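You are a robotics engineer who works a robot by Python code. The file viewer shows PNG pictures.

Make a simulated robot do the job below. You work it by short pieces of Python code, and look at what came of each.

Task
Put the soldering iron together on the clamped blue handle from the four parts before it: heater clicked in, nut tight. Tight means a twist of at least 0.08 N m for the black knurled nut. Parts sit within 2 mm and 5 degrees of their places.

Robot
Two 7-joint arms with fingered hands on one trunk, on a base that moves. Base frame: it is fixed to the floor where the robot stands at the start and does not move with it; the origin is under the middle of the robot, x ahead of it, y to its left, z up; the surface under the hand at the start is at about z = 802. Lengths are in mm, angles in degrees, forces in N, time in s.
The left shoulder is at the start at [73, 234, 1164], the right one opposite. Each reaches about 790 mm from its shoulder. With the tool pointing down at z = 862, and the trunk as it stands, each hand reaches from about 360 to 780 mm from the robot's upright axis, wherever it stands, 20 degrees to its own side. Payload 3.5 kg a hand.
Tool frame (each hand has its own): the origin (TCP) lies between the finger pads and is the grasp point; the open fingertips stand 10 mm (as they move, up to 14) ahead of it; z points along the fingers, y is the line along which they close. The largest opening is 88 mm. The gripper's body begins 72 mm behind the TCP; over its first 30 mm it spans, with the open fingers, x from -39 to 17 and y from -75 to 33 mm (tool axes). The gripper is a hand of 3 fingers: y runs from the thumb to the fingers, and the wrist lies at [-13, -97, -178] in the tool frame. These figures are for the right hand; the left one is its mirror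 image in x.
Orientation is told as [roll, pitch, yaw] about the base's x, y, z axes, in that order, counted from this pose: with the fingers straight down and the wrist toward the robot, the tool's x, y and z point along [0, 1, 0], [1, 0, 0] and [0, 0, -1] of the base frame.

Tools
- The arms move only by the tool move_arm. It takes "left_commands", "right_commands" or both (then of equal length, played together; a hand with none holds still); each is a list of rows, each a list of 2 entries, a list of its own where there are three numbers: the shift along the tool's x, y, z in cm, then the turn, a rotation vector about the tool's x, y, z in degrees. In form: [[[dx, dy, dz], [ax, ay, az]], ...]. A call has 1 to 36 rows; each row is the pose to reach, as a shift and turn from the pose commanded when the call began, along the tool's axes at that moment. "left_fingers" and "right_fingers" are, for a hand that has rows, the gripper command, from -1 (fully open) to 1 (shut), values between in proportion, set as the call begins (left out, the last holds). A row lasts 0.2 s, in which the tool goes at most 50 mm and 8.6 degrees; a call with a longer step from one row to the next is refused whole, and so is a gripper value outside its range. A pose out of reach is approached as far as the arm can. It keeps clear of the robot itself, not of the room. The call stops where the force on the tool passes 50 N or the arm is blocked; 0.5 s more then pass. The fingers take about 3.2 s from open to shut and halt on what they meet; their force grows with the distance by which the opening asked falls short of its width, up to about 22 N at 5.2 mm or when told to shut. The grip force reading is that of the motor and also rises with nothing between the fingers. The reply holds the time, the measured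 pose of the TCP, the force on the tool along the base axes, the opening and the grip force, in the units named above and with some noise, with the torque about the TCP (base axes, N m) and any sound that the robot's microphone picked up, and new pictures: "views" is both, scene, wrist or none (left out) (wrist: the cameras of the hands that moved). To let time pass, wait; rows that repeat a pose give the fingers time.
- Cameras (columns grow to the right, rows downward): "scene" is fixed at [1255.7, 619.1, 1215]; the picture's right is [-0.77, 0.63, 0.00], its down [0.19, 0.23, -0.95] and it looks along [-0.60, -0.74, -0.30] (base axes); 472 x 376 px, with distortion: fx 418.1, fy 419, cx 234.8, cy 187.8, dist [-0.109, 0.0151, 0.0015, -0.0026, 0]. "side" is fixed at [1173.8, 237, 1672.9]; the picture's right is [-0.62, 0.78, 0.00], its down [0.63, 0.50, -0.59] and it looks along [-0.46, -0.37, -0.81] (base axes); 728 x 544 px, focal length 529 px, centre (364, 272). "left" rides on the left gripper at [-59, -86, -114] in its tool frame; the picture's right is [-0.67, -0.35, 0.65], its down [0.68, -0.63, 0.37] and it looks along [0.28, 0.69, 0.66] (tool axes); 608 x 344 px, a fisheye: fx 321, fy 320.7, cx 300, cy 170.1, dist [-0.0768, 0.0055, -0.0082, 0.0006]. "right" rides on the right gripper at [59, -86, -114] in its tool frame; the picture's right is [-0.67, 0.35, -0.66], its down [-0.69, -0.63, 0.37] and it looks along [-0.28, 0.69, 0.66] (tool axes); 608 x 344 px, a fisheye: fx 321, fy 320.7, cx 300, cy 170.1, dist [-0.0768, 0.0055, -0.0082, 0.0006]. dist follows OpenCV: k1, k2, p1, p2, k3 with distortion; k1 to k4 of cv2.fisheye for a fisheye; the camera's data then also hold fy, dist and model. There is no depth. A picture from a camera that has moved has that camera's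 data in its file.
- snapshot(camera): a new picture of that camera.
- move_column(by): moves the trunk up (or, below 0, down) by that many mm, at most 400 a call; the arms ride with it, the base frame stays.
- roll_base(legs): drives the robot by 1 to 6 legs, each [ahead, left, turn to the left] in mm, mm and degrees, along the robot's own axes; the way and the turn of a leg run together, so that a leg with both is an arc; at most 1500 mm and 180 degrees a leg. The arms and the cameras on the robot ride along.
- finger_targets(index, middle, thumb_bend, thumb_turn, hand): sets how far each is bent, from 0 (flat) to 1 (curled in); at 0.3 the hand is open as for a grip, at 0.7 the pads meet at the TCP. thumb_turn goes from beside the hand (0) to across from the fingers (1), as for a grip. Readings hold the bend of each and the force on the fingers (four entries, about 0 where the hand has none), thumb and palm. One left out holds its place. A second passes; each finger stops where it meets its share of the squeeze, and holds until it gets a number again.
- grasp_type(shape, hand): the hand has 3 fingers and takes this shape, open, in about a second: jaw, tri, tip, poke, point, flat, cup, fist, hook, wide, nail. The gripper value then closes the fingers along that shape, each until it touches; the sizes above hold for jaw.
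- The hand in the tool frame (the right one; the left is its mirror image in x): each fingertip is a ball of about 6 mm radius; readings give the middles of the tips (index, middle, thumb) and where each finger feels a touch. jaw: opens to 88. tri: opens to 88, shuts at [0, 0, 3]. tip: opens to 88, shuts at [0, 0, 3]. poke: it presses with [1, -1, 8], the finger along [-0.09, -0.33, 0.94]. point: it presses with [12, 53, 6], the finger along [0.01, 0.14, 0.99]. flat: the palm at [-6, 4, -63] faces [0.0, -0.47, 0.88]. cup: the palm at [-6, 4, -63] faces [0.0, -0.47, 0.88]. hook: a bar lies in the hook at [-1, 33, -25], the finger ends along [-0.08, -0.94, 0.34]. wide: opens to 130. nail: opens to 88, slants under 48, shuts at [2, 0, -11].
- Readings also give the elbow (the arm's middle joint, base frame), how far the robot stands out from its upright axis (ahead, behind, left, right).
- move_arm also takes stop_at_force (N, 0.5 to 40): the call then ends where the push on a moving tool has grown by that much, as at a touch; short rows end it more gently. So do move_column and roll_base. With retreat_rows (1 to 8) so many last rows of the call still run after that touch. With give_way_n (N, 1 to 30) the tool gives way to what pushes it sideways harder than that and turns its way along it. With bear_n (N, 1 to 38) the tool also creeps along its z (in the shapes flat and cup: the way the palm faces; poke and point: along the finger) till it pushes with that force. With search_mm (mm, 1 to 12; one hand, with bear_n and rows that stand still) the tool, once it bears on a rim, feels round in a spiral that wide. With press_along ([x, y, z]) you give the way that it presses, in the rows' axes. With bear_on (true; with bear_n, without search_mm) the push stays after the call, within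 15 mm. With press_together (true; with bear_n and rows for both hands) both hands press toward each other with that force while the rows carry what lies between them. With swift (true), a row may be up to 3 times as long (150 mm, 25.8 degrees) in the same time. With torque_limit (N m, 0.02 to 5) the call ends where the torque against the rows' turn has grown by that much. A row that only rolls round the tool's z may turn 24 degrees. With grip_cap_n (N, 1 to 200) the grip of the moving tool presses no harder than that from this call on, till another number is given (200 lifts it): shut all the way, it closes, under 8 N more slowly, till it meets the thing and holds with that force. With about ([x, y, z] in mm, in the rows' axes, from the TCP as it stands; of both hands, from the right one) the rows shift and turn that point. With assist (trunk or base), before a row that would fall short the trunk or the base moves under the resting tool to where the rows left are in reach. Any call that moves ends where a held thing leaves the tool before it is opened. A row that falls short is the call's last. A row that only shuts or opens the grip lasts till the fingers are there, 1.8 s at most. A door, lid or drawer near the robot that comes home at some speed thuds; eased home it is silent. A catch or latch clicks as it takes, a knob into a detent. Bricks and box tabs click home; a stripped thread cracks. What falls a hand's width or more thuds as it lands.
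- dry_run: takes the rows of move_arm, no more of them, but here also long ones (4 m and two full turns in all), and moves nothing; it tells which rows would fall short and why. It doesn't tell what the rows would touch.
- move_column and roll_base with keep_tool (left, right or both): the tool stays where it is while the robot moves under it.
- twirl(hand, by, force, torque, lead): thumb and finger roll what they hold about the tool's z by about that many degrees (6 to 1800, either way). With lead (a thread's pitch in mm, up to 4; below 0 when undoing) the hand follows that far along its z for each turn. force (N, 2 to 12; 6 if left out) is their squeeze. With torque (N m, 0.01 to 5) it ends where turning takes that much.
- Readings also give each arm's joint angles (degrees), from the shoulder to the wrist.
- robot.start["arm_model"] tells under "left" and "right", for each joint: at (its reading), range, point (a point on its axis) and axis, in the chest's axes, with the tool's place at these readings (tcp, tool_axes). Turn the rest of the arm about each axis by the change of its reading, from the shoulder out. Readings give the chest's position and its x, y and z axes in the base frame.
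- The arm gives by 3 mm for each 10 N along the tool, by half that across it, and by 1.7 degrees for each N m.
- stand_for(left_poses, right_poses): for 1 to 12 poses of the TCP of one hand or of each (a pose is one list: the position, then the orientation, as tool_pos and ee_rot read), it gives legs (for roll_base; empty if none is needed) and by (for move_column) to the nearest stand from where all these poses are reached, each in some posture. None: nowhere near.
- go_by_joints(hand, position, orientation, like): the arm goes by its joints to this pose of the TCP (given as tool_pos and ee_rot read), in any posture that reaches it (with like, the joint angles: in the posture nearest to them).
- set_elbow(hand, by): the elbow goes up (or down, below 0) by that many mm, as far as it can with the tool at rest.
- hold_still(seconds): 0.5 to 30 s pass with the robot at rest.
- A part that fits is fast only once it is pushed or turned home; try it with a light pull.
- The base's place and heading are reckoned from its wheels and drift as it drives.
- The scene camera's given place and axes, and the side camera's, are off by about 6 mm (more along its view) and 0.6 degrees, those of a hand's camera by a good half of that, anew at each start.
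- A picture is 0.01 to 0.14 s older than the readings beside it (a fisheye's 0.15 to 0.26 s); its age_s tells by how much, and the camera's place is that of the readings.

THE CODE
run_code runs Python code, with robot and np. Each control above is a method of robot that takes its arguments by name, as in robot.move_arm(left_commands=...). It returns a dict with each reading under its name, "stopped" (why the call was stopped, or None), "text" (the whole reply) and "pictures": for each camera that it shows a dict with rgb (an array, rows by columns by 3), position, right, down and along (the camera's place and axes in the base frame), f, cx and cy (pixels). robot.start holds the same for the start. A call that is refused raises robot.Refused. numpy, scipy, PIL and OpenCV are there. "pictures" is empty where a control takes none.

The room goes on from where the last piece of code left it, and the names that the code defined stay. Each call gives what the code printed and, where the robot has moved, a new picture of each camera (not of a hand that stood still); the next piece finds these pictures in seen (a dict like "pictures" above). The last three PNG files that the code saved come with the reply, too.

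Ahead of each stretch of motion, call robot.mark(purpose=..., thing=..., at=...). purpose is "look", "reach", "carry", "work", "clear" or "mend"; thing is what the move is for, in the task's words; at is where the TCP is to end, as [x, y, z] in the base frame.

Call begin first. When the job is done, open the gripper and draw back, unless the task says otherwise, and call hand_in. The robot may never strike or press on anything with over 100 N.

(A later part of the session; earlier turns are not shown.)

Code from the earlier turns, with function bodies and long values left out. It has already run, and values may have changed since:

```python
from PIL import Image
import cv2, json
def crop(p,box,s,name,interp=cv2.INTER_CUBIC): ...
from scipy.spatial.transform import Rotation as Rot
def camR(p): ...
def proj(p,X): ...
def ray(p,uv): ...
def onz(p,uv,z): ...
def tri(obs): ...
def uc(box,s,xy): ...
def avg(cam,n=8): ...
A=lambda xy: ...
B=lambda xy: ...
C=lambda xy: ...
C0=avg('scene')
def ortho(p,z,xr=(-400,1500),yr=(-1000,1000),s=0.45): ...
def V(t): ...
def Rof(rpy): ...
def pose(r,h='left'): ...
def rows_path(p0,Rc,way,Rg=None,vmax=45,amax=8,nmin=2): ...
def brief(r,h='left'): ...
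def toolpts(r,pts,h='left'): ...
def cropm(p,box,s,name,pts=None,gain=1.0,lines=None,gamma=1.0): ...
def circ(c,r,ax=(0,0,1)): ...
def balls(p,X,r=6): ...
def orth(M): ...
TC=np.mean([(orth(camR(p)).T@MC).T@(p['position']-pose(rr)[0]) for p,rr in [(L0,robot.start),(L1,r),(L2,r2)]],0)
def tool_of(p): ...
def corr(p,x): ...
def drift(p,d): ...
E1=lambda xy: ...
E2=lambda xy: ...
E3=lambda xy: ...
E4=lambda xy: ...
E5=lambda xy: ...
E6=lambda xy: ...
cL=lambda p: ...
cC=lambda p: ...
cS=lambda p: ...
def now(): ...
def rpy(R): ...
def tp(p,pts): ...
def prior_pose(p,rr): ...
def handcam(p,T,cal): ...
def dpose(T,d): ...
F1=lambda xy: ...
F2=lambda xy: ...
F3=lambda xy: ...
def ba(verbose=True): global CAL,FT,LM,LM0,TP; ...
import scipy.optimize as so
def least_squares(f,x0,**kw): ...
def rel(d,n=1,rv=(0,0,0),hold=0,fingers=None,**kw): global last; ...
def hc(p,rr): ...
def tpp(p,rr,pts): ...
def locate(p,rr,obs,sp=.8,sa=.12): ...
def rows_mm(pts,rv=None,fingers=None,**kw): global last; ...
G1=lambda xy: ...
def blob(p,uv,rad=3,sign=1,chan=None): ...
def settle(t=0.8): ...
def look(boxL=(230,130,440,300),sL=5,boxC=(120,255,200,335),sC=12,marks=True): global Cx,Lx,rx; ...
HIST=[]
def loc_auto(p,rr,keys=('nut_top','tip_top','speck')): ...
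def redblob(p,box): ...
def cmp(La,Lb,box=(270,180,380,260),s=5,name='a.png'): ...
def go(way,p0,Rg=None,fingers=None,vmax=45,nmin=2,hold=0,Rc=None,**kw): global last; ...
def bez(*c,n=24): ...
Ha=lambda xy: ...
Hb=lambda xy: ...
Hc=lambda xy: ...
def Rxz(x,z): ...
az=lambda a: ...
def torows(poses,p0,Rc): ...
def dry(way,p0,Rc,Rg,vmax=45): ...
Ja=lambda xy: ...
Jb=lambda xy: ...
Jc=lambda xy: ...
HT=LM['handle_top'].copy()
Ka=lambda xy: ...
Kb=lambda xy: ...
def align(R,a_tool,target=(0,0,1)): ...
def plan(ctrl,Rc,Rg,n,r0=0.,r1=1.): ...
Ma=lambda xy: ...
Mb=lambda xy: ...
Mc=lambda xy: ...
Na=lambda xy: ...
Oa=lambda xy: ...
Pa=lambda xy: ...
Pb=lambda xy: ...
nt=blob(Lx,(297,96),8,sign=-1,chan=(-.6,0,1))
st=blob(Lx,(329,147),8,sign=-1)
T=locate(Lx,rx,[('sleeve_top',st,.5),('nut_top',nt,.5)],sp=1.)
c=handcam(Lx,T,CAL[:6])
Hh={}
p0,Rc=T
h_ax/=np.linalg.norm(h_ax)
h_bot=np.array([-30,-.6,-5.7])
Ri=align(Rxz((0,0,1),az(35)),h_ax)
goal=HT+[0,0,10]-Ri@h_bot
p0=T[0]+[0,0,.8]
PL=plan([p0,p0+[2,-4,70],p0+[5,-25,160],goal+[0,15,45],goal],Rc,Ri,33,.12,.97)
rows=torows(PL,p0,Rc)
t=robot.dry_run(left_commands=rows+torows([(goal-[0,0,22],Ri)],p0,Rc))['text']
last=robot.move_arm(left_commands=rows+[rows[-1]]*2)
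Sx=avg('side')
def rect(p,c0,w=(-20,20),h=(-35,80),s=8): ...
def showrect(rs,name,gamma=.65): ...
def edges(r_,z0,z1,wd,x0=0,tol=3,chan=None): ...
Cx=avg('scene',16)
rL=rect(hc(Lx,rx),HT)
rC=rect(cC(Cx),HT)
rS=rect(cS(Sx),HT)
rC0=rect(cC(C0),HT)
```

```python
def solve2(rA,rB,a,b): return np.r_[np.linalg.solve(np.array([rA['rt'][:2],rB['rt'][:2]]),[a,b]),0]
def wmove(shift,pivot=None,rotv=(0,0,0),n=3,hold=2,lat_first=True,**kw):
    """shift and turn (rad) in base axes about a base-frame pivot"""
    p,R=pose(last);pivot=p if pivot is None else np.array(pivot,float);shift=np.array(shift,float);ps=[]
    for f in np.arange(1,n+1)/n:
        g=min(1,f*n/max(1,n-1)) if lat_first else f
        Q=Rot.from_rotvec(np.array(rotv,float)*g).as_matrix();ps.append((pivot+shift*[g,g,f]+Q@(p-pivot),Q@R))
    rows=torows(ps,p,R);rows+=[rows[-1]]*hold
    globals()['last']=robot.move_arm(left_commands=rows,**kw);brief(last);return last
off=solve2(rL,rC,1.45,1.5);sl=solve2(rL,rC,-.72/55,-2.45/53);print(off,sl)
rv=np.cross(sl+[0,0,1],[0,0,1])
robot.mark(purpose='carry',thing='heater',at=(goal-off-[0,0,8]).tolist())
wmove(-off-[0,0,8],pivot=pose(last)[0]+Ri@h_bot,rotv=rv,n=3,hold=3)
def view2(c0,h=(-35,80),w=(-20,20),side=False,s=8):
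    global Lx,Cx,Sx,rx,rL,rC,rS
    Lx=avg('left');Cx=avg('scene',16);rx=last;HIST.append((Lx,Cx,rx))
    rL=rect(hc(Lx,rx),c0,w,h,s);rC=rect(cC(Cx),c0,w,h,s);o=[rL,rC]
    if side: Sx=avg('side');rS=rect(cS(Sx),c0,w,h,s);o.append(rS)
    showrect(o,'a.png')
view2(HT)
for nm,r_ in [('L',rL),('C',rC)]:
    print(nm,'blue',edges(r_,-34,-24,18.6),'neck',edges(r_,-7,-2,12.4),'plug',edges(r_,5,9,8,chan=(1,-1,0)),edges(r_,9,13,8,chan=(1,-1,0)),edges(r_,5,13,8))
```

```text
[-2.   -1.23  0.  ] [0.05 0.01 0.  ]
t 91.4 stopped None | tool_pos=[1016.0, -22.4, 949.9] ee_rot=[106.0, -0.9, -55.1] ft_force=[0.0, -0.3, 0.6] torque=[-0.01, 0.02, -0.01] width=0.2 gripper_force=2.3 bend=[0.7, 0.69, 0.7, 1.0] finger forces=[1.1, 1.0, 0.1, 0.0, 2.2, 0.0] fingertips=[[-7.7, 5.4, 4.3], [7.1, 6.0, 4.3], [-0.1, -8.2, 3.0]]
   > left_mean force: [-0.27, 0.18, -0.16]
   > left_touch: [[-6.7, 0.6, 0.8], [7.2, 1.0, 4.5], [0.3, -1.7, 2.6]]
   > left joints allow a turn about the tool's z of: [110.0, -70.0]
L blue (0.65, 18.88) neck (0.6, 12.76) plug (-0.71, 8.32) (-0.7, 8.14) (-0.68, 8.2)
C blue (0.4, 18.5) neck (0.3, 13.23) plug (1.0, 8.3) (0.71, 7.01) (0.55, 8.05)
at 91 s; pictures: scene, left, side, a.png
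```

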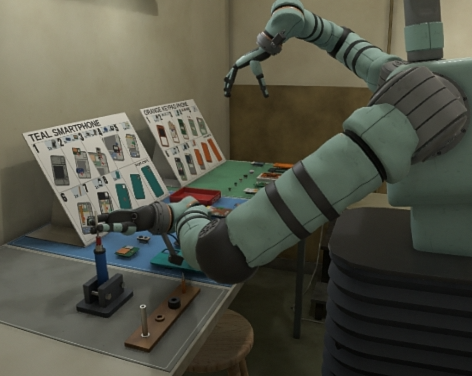

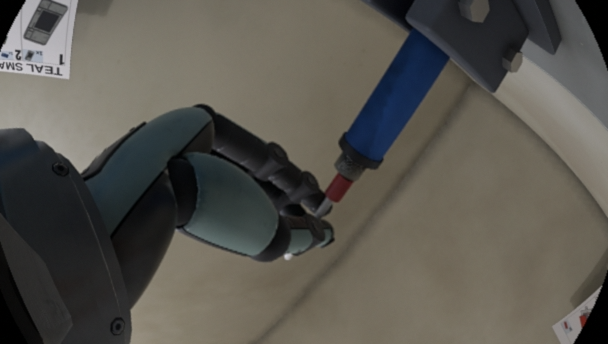

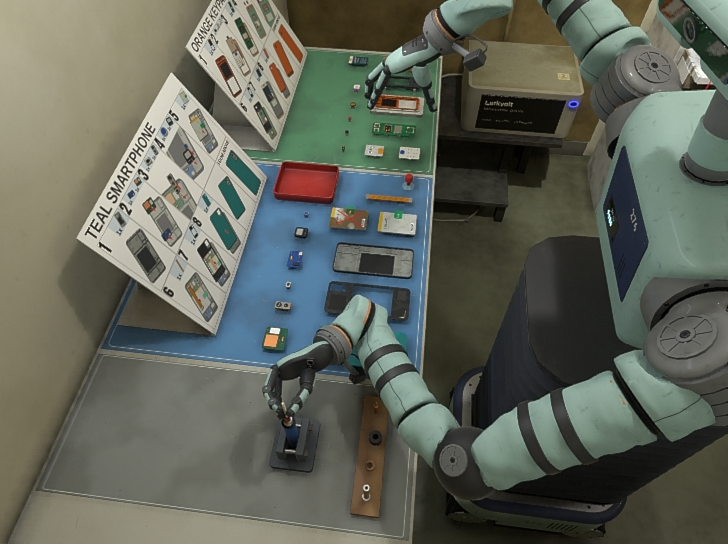

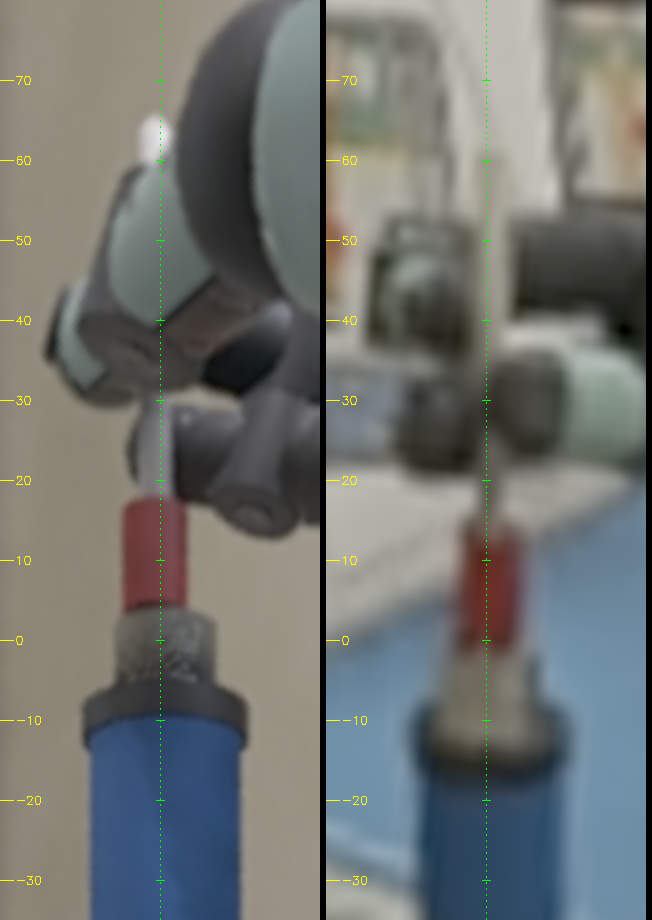

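```python
off=solve2(rL,rC,-1.25,.35);print(off)
wmove(-off,n=1,hold=3)
view2(HT)
for nm,r_ in [('L',rL),('C',rC)]:
    print(nm,'blue',edges(r_,-34,-24,18.6),'neck',edges(r_,-7,-2,12.4),'plug',edges(r_,5,9,8,chan=(1,-1,0)),edges(r_,9,13,8,chan=(1,-1,0)),edges(r_,5,13,8))
```

```text
[0.06 1.25 0.  ]
t 92.3 stopped None | tool_pos=[1016.5, -25.1, 949.7] ee_rot=[106.0, -0.9, -55.1] ft_force=[0.3, -0.2, -0.1] torque=[0.03, -0.03, -0.04] width=0.2 gripper_force=1.9 bend=[0.7, 0.69, 0.7, 1.0] finger forces=[1.1, 1.0, 0.1, 0.1, 2.2, 0.1] fingertips=[[-7.7, 5.4, 4.3], [7.1, 6.0, 4.3], [-0.1, -8.2, 3.0]]
   > left_mean force: [0.22, -0.14, -0.1]
   > left_touch: [[-7.1, 1.0, 0.5], [7.0, 1.6, 4.2], [-0.4, -2.0, 1.8]]
   > left joints allow a turn about the tool's z of: [110.0, -70.0]
L blue (0.81, 18.79) neck (0.74, 12.73) plug (1.36, 8.17) (1.32, 8.13) (1.36, 8.19)
C blue (0.4, 18.5) neck (0.35, 13.25) plug (0.32, 6.99) (-0.03, 8.23) (0.17, 8.06)
at 92 s; pictures: scene, side, a.png
```

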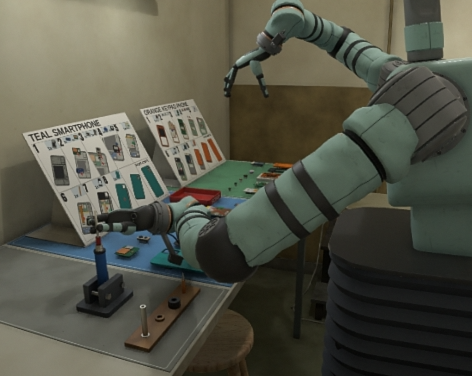

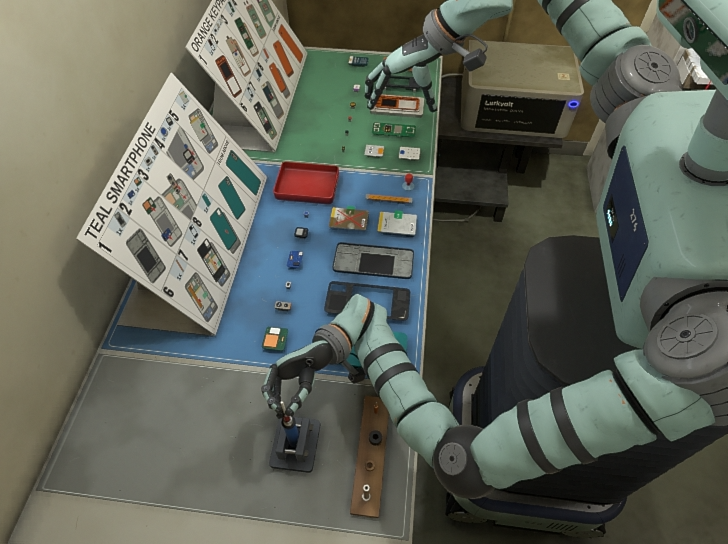

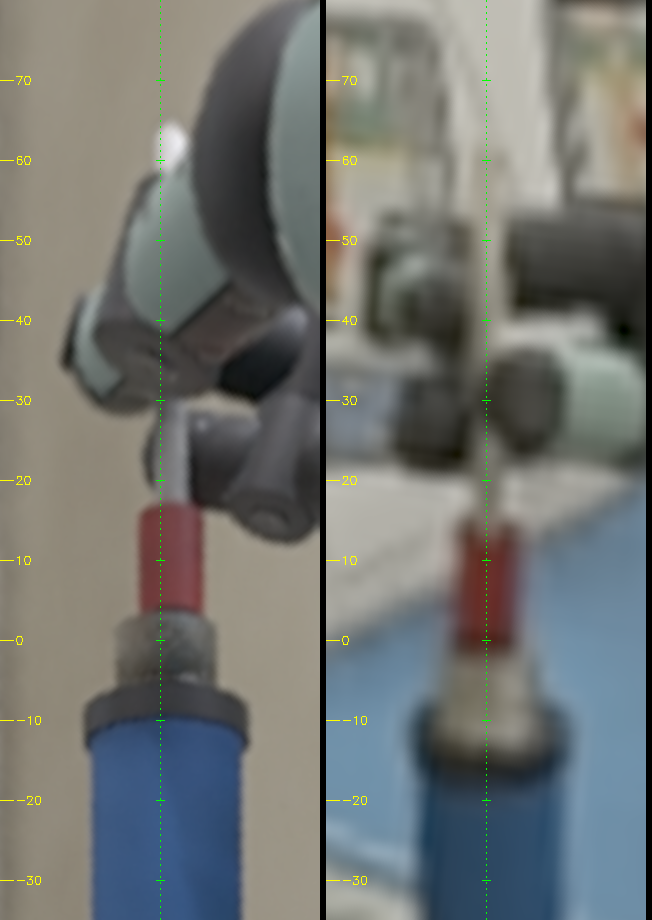

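```python
off=solve2(rL,rC,.25,-.1)
robot.mark(purpose='carry',thing='heater',at=[1016.5,-24.5,946])
wmove(-off-[0,0,3.6],n=3,hold=3)
view2(HT)
for nm,r_ in [('L',rL),('C',rC)]:
    print(nm,'blue',edges(r_,-34,-24,18.6),'neck',edges(r_,-7,-2,12.4),'plug',edges(r_,5,10,8,chan=(1,-1,0)),edges(r_,5,10,8))
```

```text
t 93.6 stopped None | tool_pos=[1016.5, -24.4, 946.8] ee_rot=[106.0, -0.9, -55.1] ft_force=[-0.2, -0.5, 0.5] torque=[-0.04, 0.02, 0.02] width=0.2 gripper_force=1.7 bend=[0.7, 0.69, 0.7, 1.0] finger forces=[1.1, 1.0, 0.0, 0.0, 2.2, 0.0] fingertips=[[-7.7, 5.4, 4.3], [7.1, 6.0, 4.3], [-0.1, -8.2, 3.0]]
   > left_mean force: [0.04, -0.51, -0.11]
   > left_touch: [[-7.1, 0.4, 1.6], [6.8, 1.0, 3.9], [0.4, -2.3, 1.5]]
   > left joints allow a turn about the tool's z of: [110.0, -70.0]
L blue (1.4, 18.87) neck (1.37, 12.69) plug (1.4, 8.14) (1.44, 8.19)
C blue (0.4, 18.51) neck (0.31, 13.26) plug (-0.3, 8.35) (0.18, 8.19)
at 94 s; pictures: scene, left, side, a.png
```

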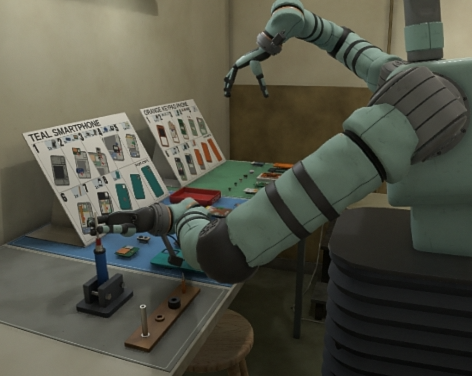

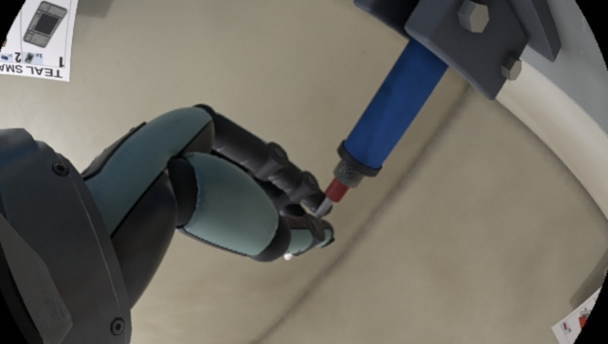

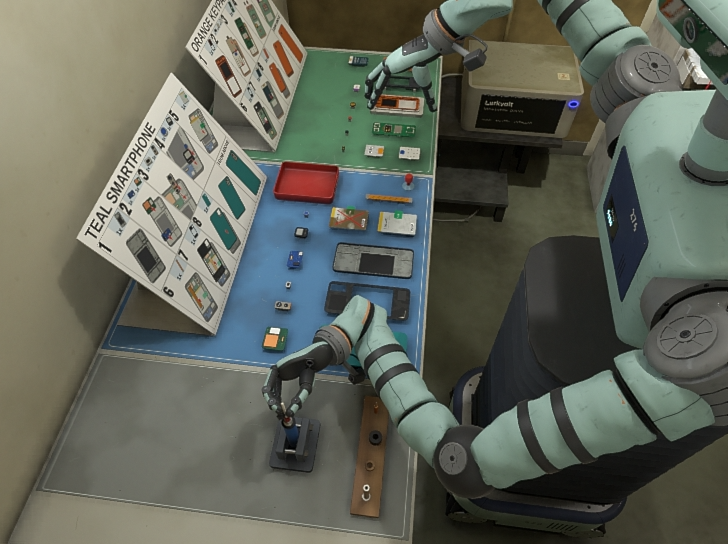

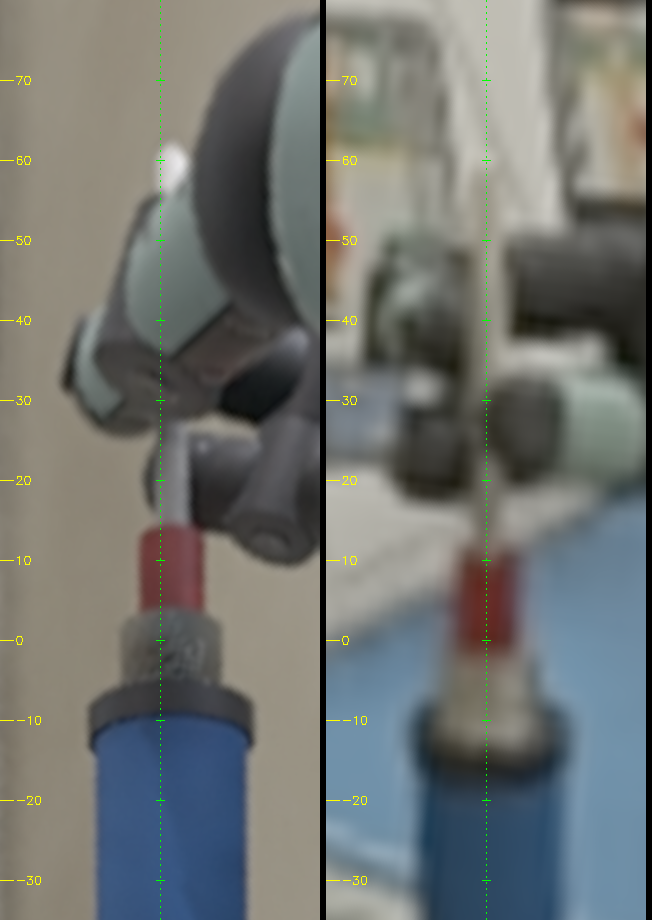

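```python
robot.mark(purpose='work',thing='heater',at=[1016.5,-24.5,936])
wmove([-.15,0.05,-10.8],n=6,hold=0,stop_at_force=2.0)
view2(HT)
cropm(Lx,(280,130,400,270),7,'b.png',None,gamma=.7);None
```

```text
t 95.2 stopped None | tool_pos=[1015.5, -24.2, 935.1] ee_rot=[106.1, -1.0, -55.1] ft_force=[-0.1, 0.2, -0.3] torque=[0.01, -0.02, 0.0] width=0.2 gripper_force=2.4 bend=[0.7, 0.69, 0.7, 1.0] finger forces=[1.2, 1.0, 0.0, 0.0, 2.1, 0.0] fingertips=[[-7.7, 5.4, 4.3], [7.1, 6.0, 4.3], [-0.1, -8.2, 3.0]]
   > left_touch: [[-7.3, 1.1, 0.7], [6.4, 0.9, 3.7], [-0.5, -1.9, 2.7]]
   > left joints allow a turn about the tool's z of: [110.0, -70.0]
at 95 s; pictures: scene, left, side, a.png, b.png
```

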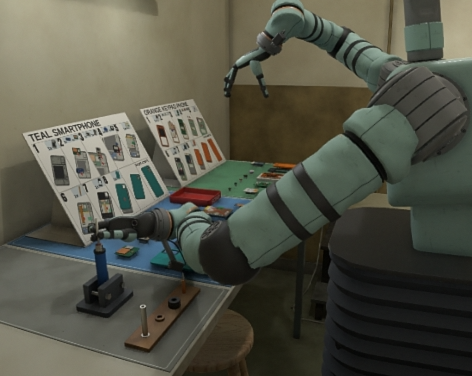

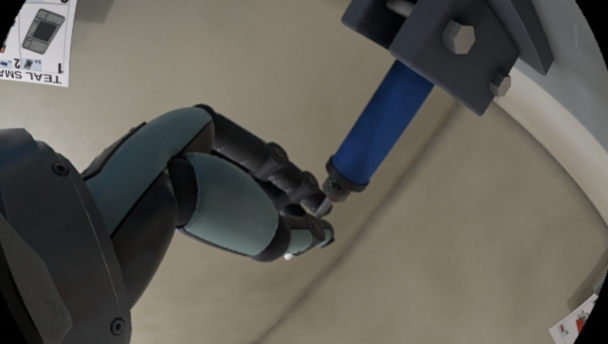

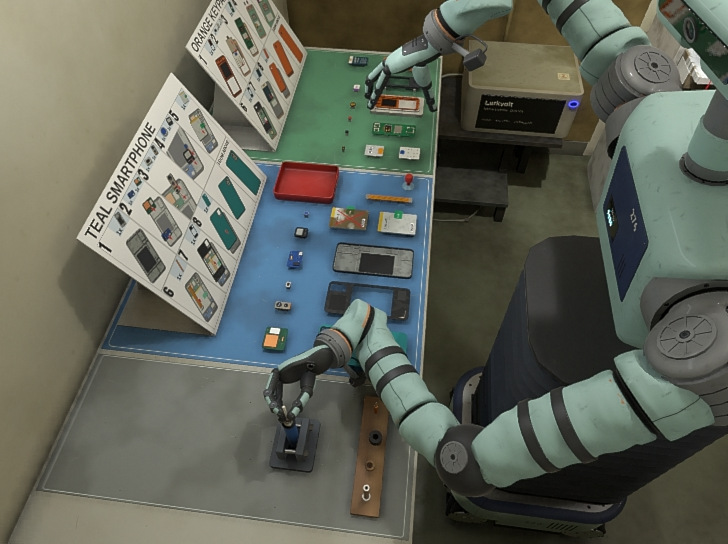

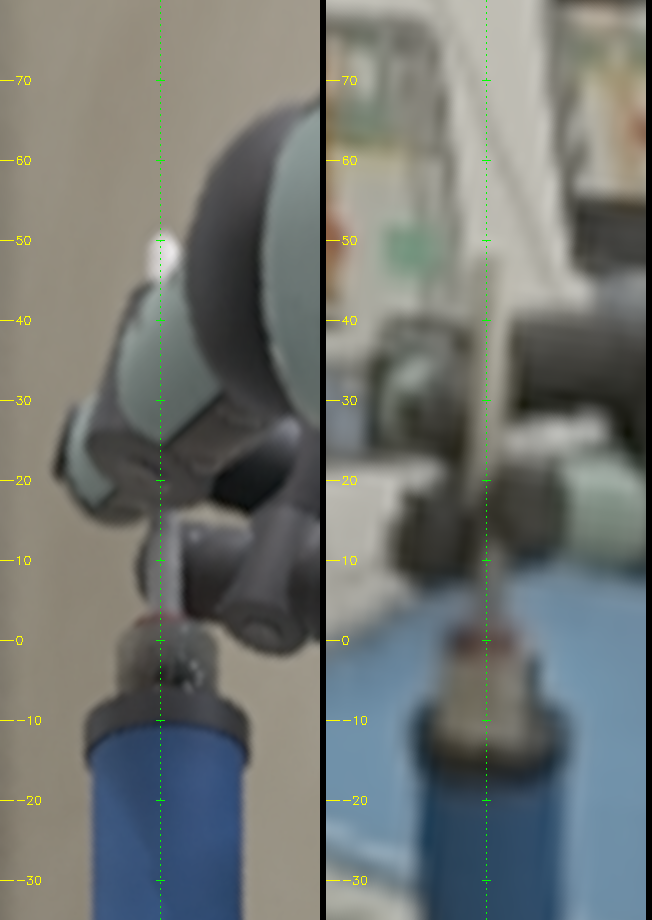

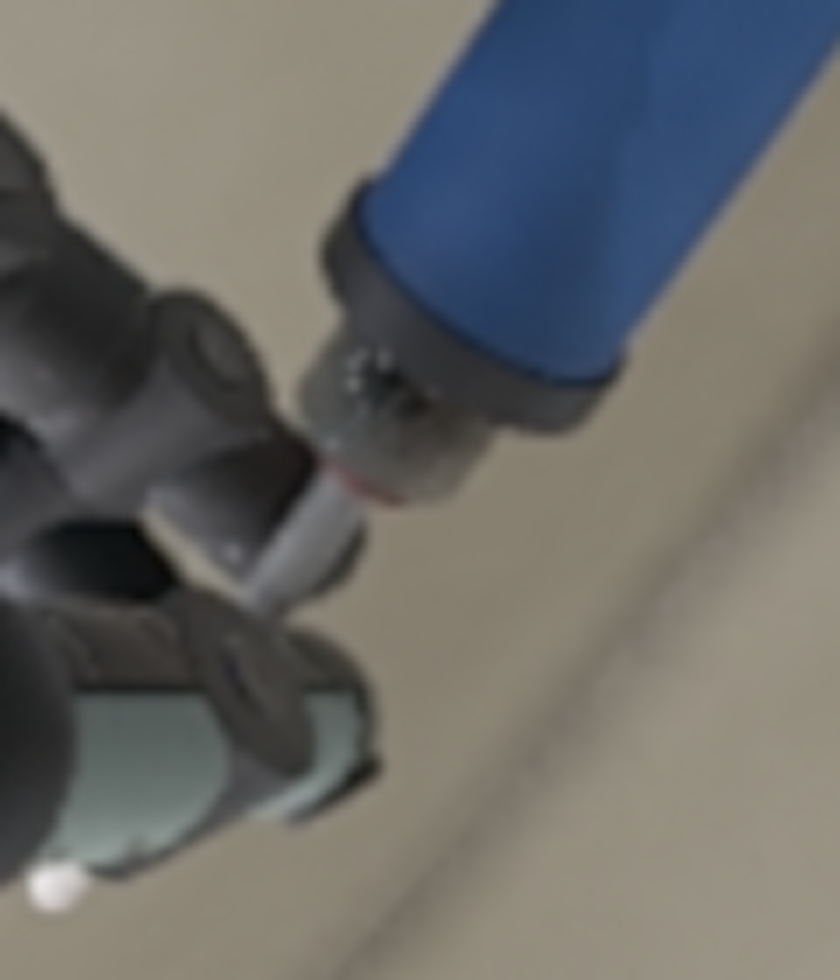

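```python
robot.mark(purpose='reach',thing='heater',at=[1015.5,-24,944])
p,R=pose(last)
rows=torows([(p+[0,0,z],R) for z in [0,0,0,3,7,9,9,9]],p,R)
last=robot.move_arm(left_commands=rows,left_fingers=0.72);brief(last)
view2(HT)
cropm(Lx,(260,130,400,280),7,'b.png',None,gamma=.7);None
```

```text
t 97.7 stopped None | tool_pos=[1016.2, -23.1, 943.4] ee_rot=[106.1, -0.9, -55.1] ft_force=[-1.0, 0.3, -0.5] torque=[0.02, -0.03, 0.0] width=10.1 gripper_force=0.0 bend=[0.64, 0.64, 0.65, 1.0] finger forces=[0.0, 0.0, 0.1, 0.0, 0.0, 0.0] fingertips=[[-7.1, 11.5, 3.0], [7.5, 11.7, 3.8], [0.2, -13.1, 2.0]]
   > left_mean force: [0.02, -0.08, -0.5]
   > left joints allow a turn about the tool's z of: [110.0, -70.0]
at 98 s; pictures: scene, left, side, a.png, b.png
```

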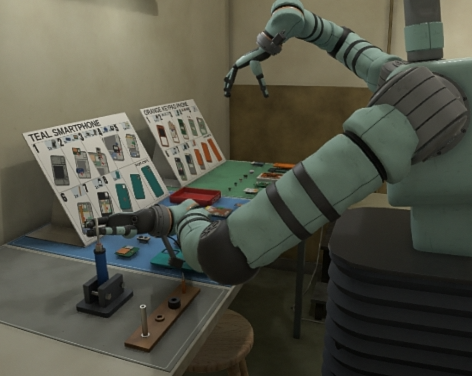

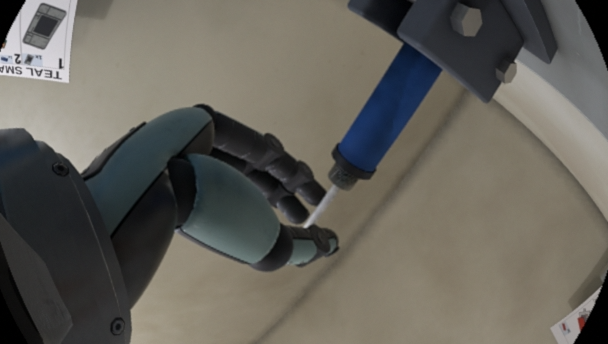

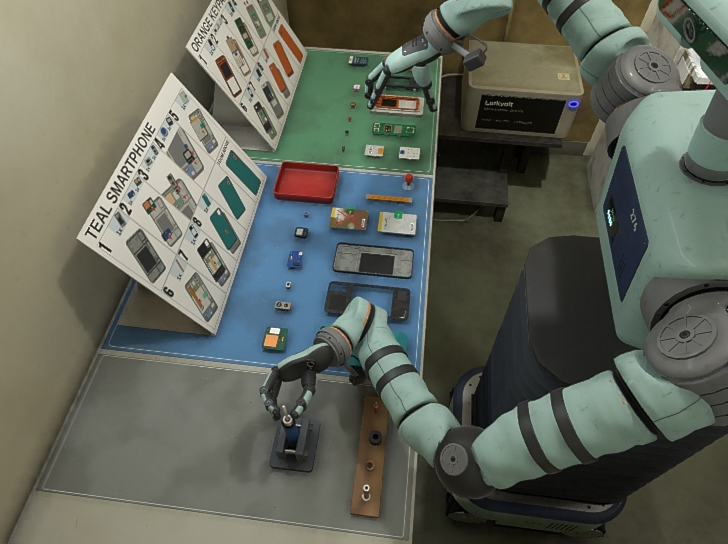

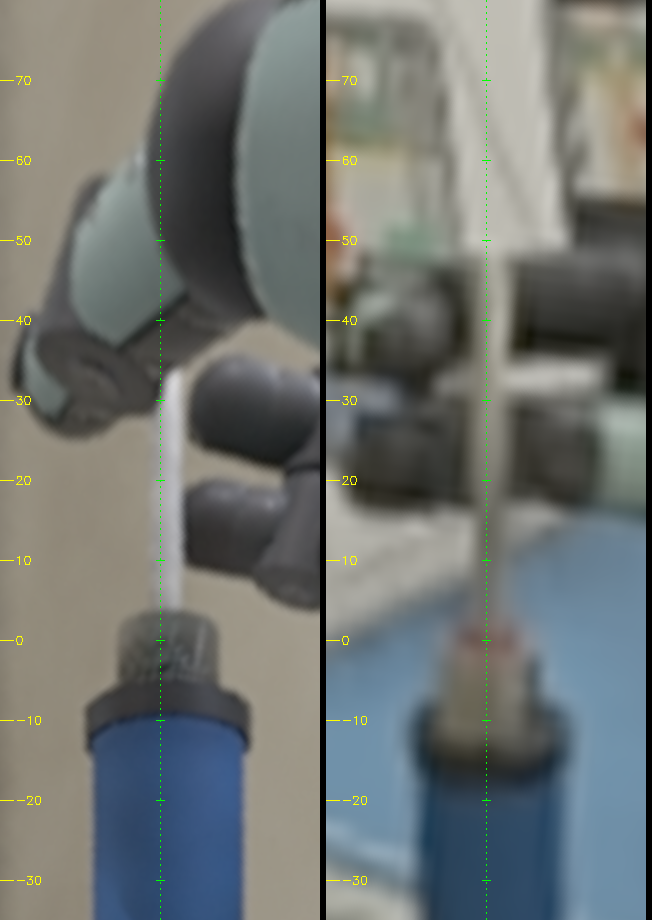

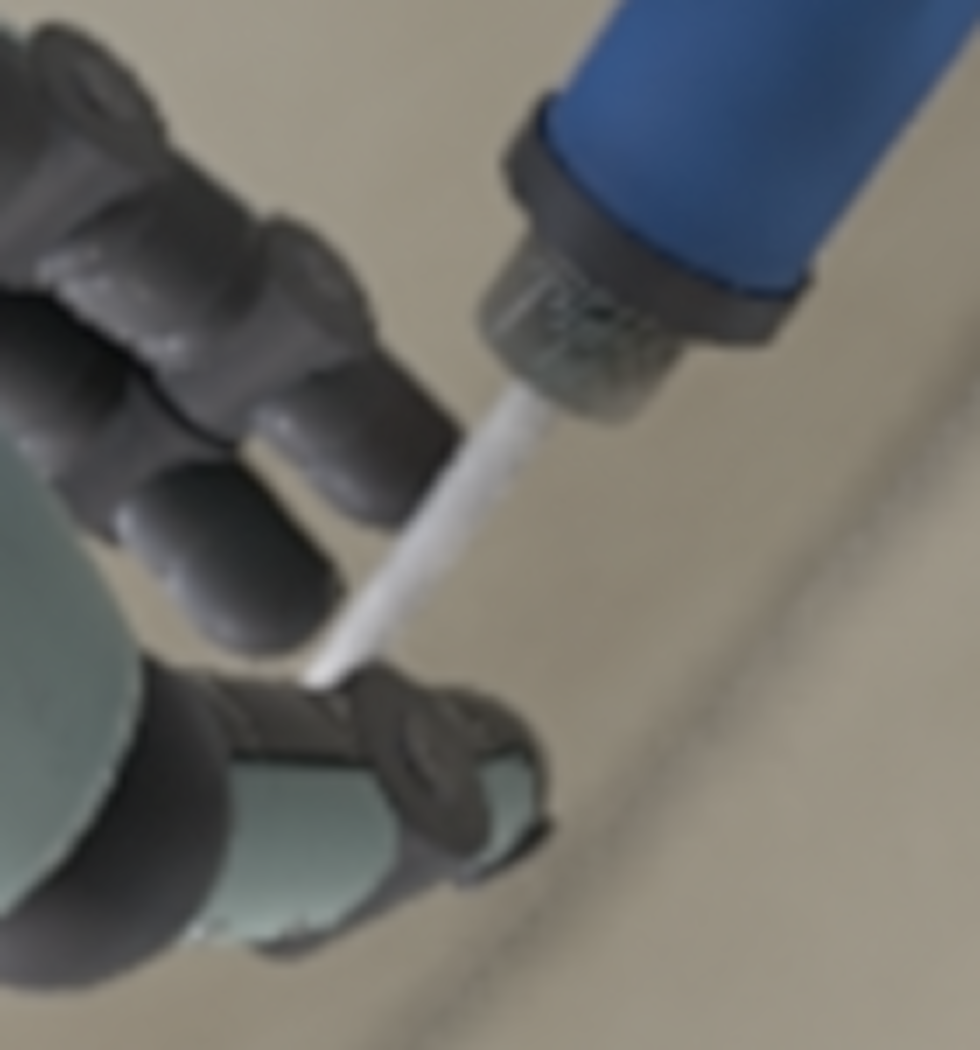

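```python
C_pre=Cx
robot.mark(purpose='work',thing='heater',at=[1016,-23.5,936])
rel([0,0,0],n=1,hold=2,fingers=1,grip_cap_n=7)
print(sum(last['left_finger forces']))
if last['left_finger forces'][4]>3 and sum(last['left_finger forces'][:2])>3:
    wmove([0,0,-7],n=7,hold=1,stop_at_force=12)
view2(HT)
cropm(Lx,(260,130,400,280),7,'b.png',None,gamma=.7);None
```

```text
t 98.8 stopped None | tool_pos=[1016.3, -22.8, 943.5] ee_rot=[106.1, -1.0, -54.9] ft_force=[0.5, 0.5, -0.2] torque=[-0.02, 0.02, 0.02] width=0.6 gripper_force=6.9 bend=[0.71, 0.7, 0.71, 1.0] finger forces=[1.7, 2.9, 0.0, 0.0, 5.6, 0.0] fingertips=[[-7.5, 4.3, 1.8], [7.6, 5.3, 2.5], [0.0, -5.6, 2.0]]
   > left_mean force: [0.05, 0.57, 0.13]
   > left_touch: [[-5.5, 1.8, -1.4], [7.8, 2.2, 1.2], [-0.2, -1.6, -1.2]]
   > left joints allow a turn about the tool's z of: [110.0, -70.0]
10.2
t 100.6 stopped None | tool_pos=[1016.7, -22.4, 938.7] ee_rot=[106.1, -1.1, -55.0] ft_force=[1.9, 1.4, 7.3] torque=[0.02, 0.01, 0.01] width=0.1 gripper_force=6.9 bend=[0.71, 0.7, 0.71, 1.0] finger forces=[1.9, 3.3, 0.0, 0.0, 5.6, 0.0] fingertips=[[-6.3, 3.5, 3.2], [7.6, 5.3, 2.5], [2.2, -6.1, 1.6]]
   > left_touch: [[-6.0, 2.0, -2.2], [8.0, 2.9, 1.3], [2.6, -2.1, 0.2]]
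   > left joints allow a turn about the tool's z of: [110.0, -70.0]
   > heard: snap
at 101 s; pictures: scene, left, side, a.png, b.png
```

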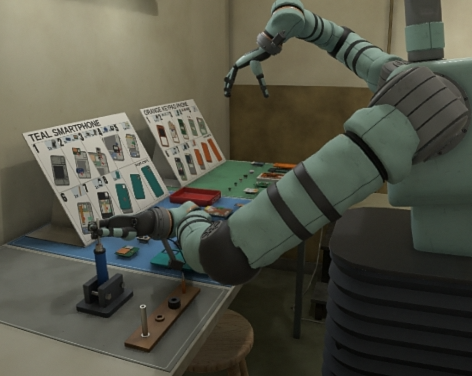

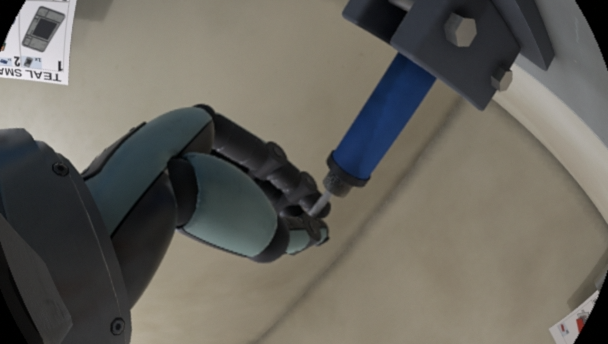

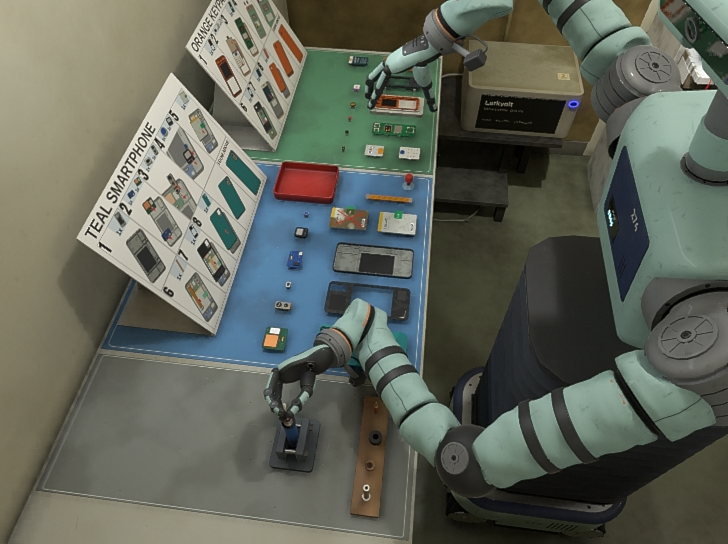

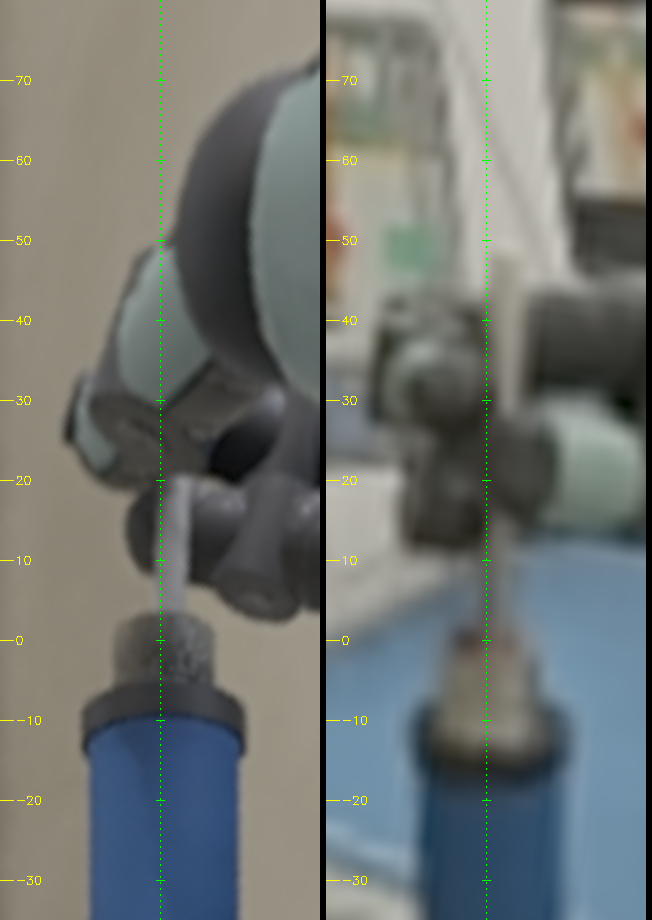

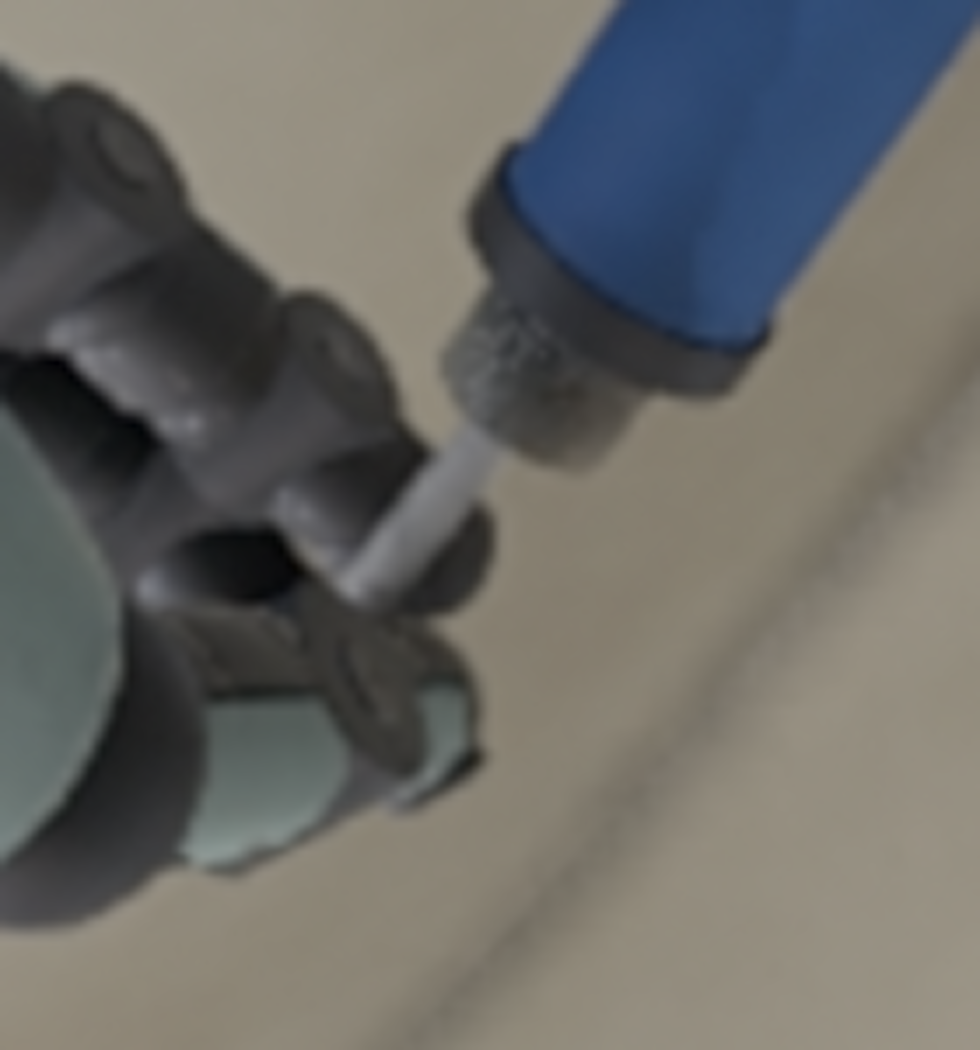

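```python
robot.mark(purpose='work',thing='heater',at=[1017,-22.3,941.5])
wmove([.8,.6,4.8],n=4,hold=3)
view2(HT)
```

```text
t 102.5 stopped None | tool_pos=[1017.1, -22.7, 941.7] ee_rot=[106.0, -0.8, -55.1] ft_force=[-0.4, 1.5, -0.7] torque=[0.0, -0.02, -0.05] width=0.0 gripper_force=3.3 bend=[0.7, 0.7, 0.71, 1.0] finger forces=[0.1, 2.1, 0.0, 0.1, 2.6, 0.0] fingertips=[[-6.3, 3.5, 3.2], [6.4, 4.3, 3.9], [0.9, -6.3, 2.0]]
   > left_mean force: [0.38, 1.35, 0.02]
   > left_touch: [-, [7.6, 0.7, 0.4], [0.9, -2.3, 0.9]]
   > left joints allow a turn about the tool's z of: [110.0, -70.0]
at 102 s; pictures: scene, left, side, a.png
```

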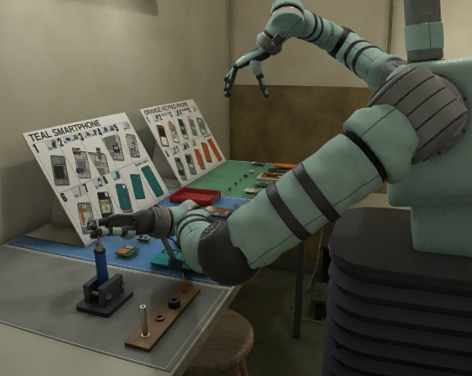

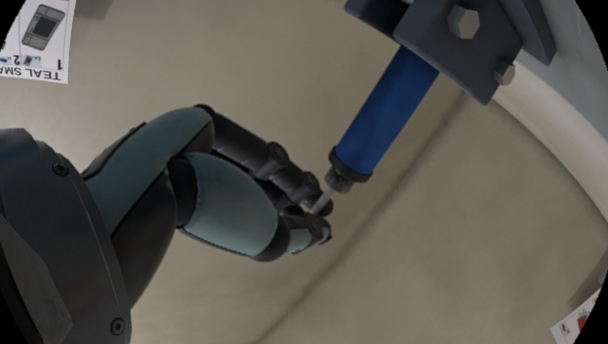

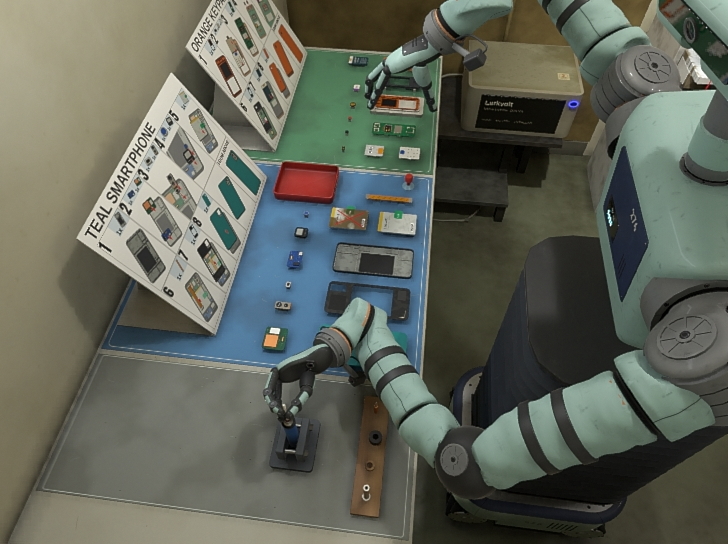

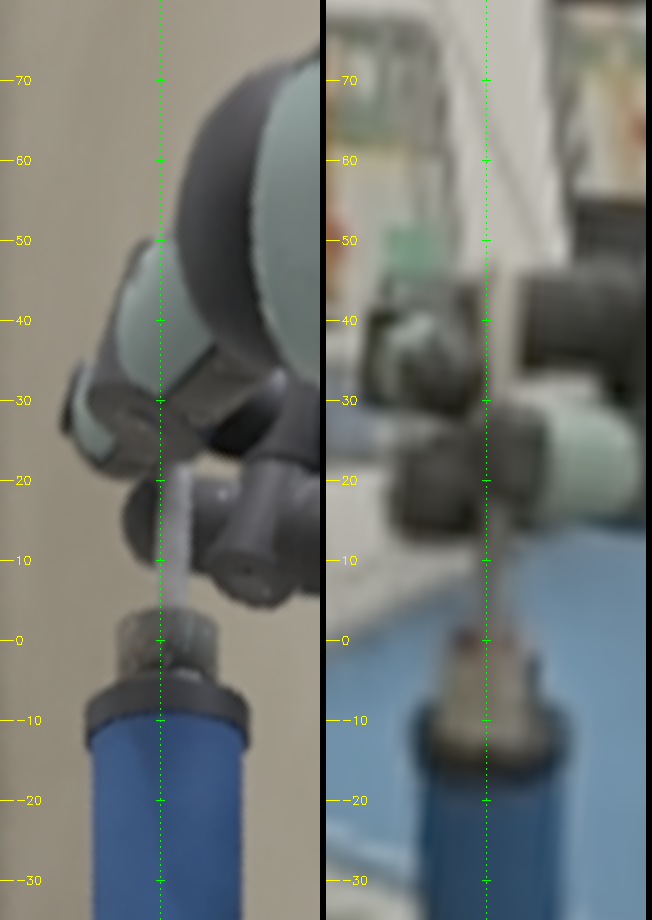

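```python
C_a=Cx
wmove([-1.2,-1.2,3.0],n=3,hold=3)
view2(HT)
showrect([rect(cC(p),HT,(-12,12),(-15,60),10) for p in (C_pre,C_a,Cx)],'b.png',gamma=1.0)
```

```text
t 103.9 stopped None | tool_pos=[1016.4, -22.7, 943.5] ee_rot=[106.0, -1.0, -55.0] ft_force=[2.0, 3.2, 0.2] torque=[0.0, 0.0, -0.01] width=0.0 gripper_force=7.3 bend=[0.71, 0.7, 0.7, 1.0] finger forces=[1.8, 3.3, 0.0, 0.0, 6.7, 0.0] fingertips=[[-6.4, 2.9, 2.6], [8.1, 5.2, 3.3], [-1.4, -6.5, 1.5]]
   > left_mean force: [1.79, 3.09, -0.16]
   > left_touch: [[-6.9, 0.7, -1.6], [7.7, 1.9, 1.8], [-1.3, -2.2, 0.0]]
   > left joints allow a turn about the tool's z of: [110.0, -70.0]
at 104 s; pictures: scene, side, a.png, b.png
```

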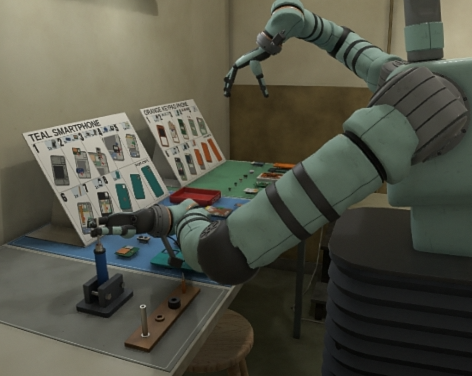

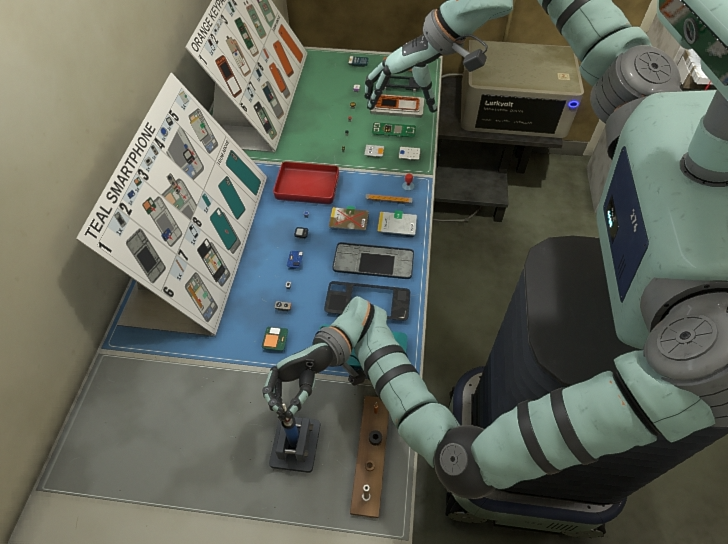

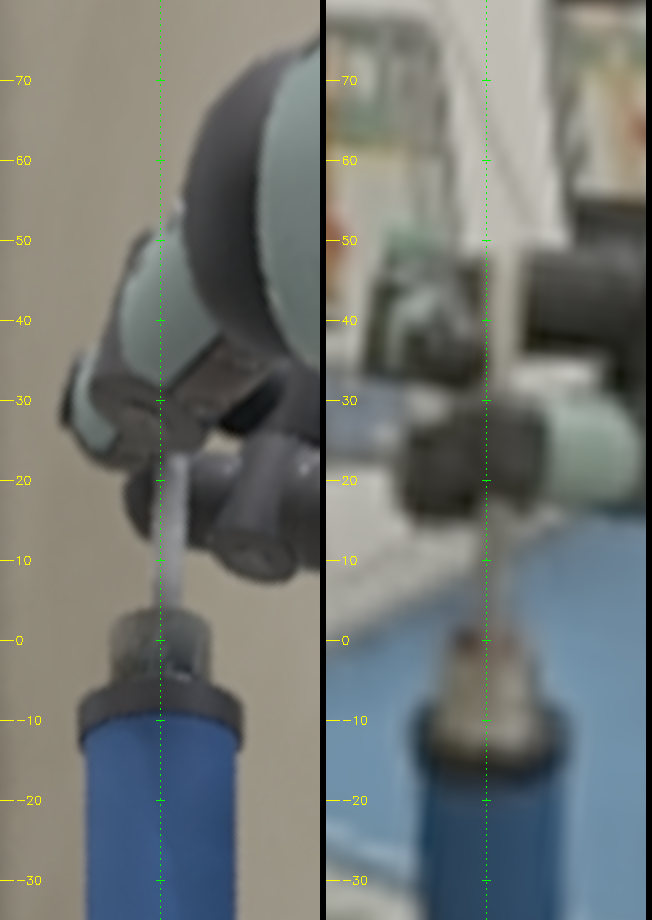

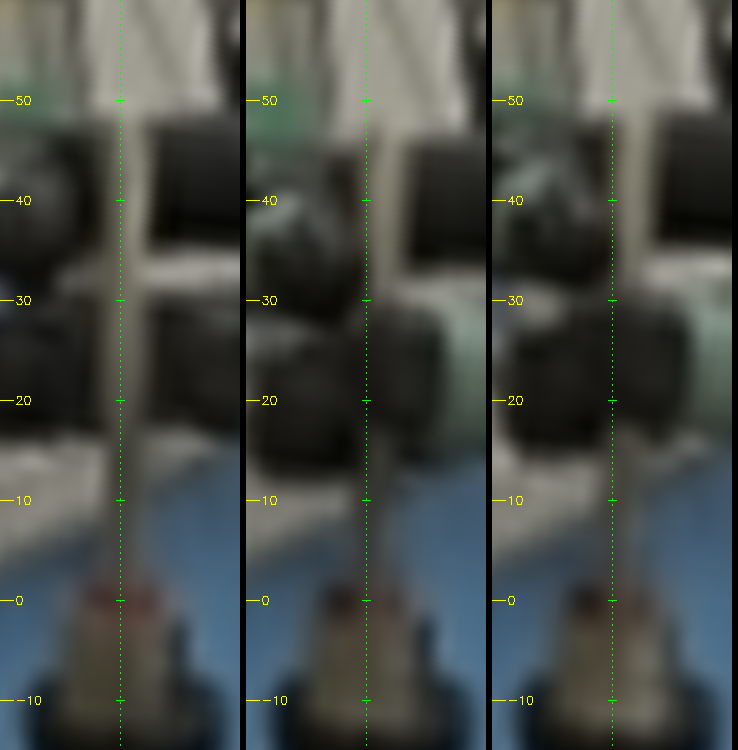

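```python
C_b=Cx
wmove([.6,1.4,4.5],n=3,hold=3,grip_cap_n=2.5)
view2(HT)
showrect([rect(cC(p),HT,(-12,12),(-15,60),10) for p in (C_pre,C_a,C_b,Cx)],'b.png',gamma=1.0)
```

```text
t 105.2 stopped None | tool_pos=[1018.1, -22.6, 947.7] ee_rot=[106.0, -1.0, -55.2] ft_force=[1.5, 1.1, -2.8] torque=[0.01, 0.0, -0.02] width=0.0 gripper_force=2.4 bend=[0.71, 0.7, 0.7, 1.0] finger forces=[0.7, 1.5, 0.1, 0.1, 2.5, 0.0] fingertips=[[-6.4, 3.9, 2.8], [7.0, 5.2, 3.2], [0.0, -5.5, 1.9]]
   > left_mean force: [0.66, 1.42, -3.09]
   > left_touch: [[-6.2, -0.1, -1.0], [8.4, 1.1, 0.7], [-0.1, -2.0, -0.3]]
   > left joints allow a turn about the tool's z of: [110.0, -70.0]
at 105 s; pictures: scene, left, side, a.png, b.png
```

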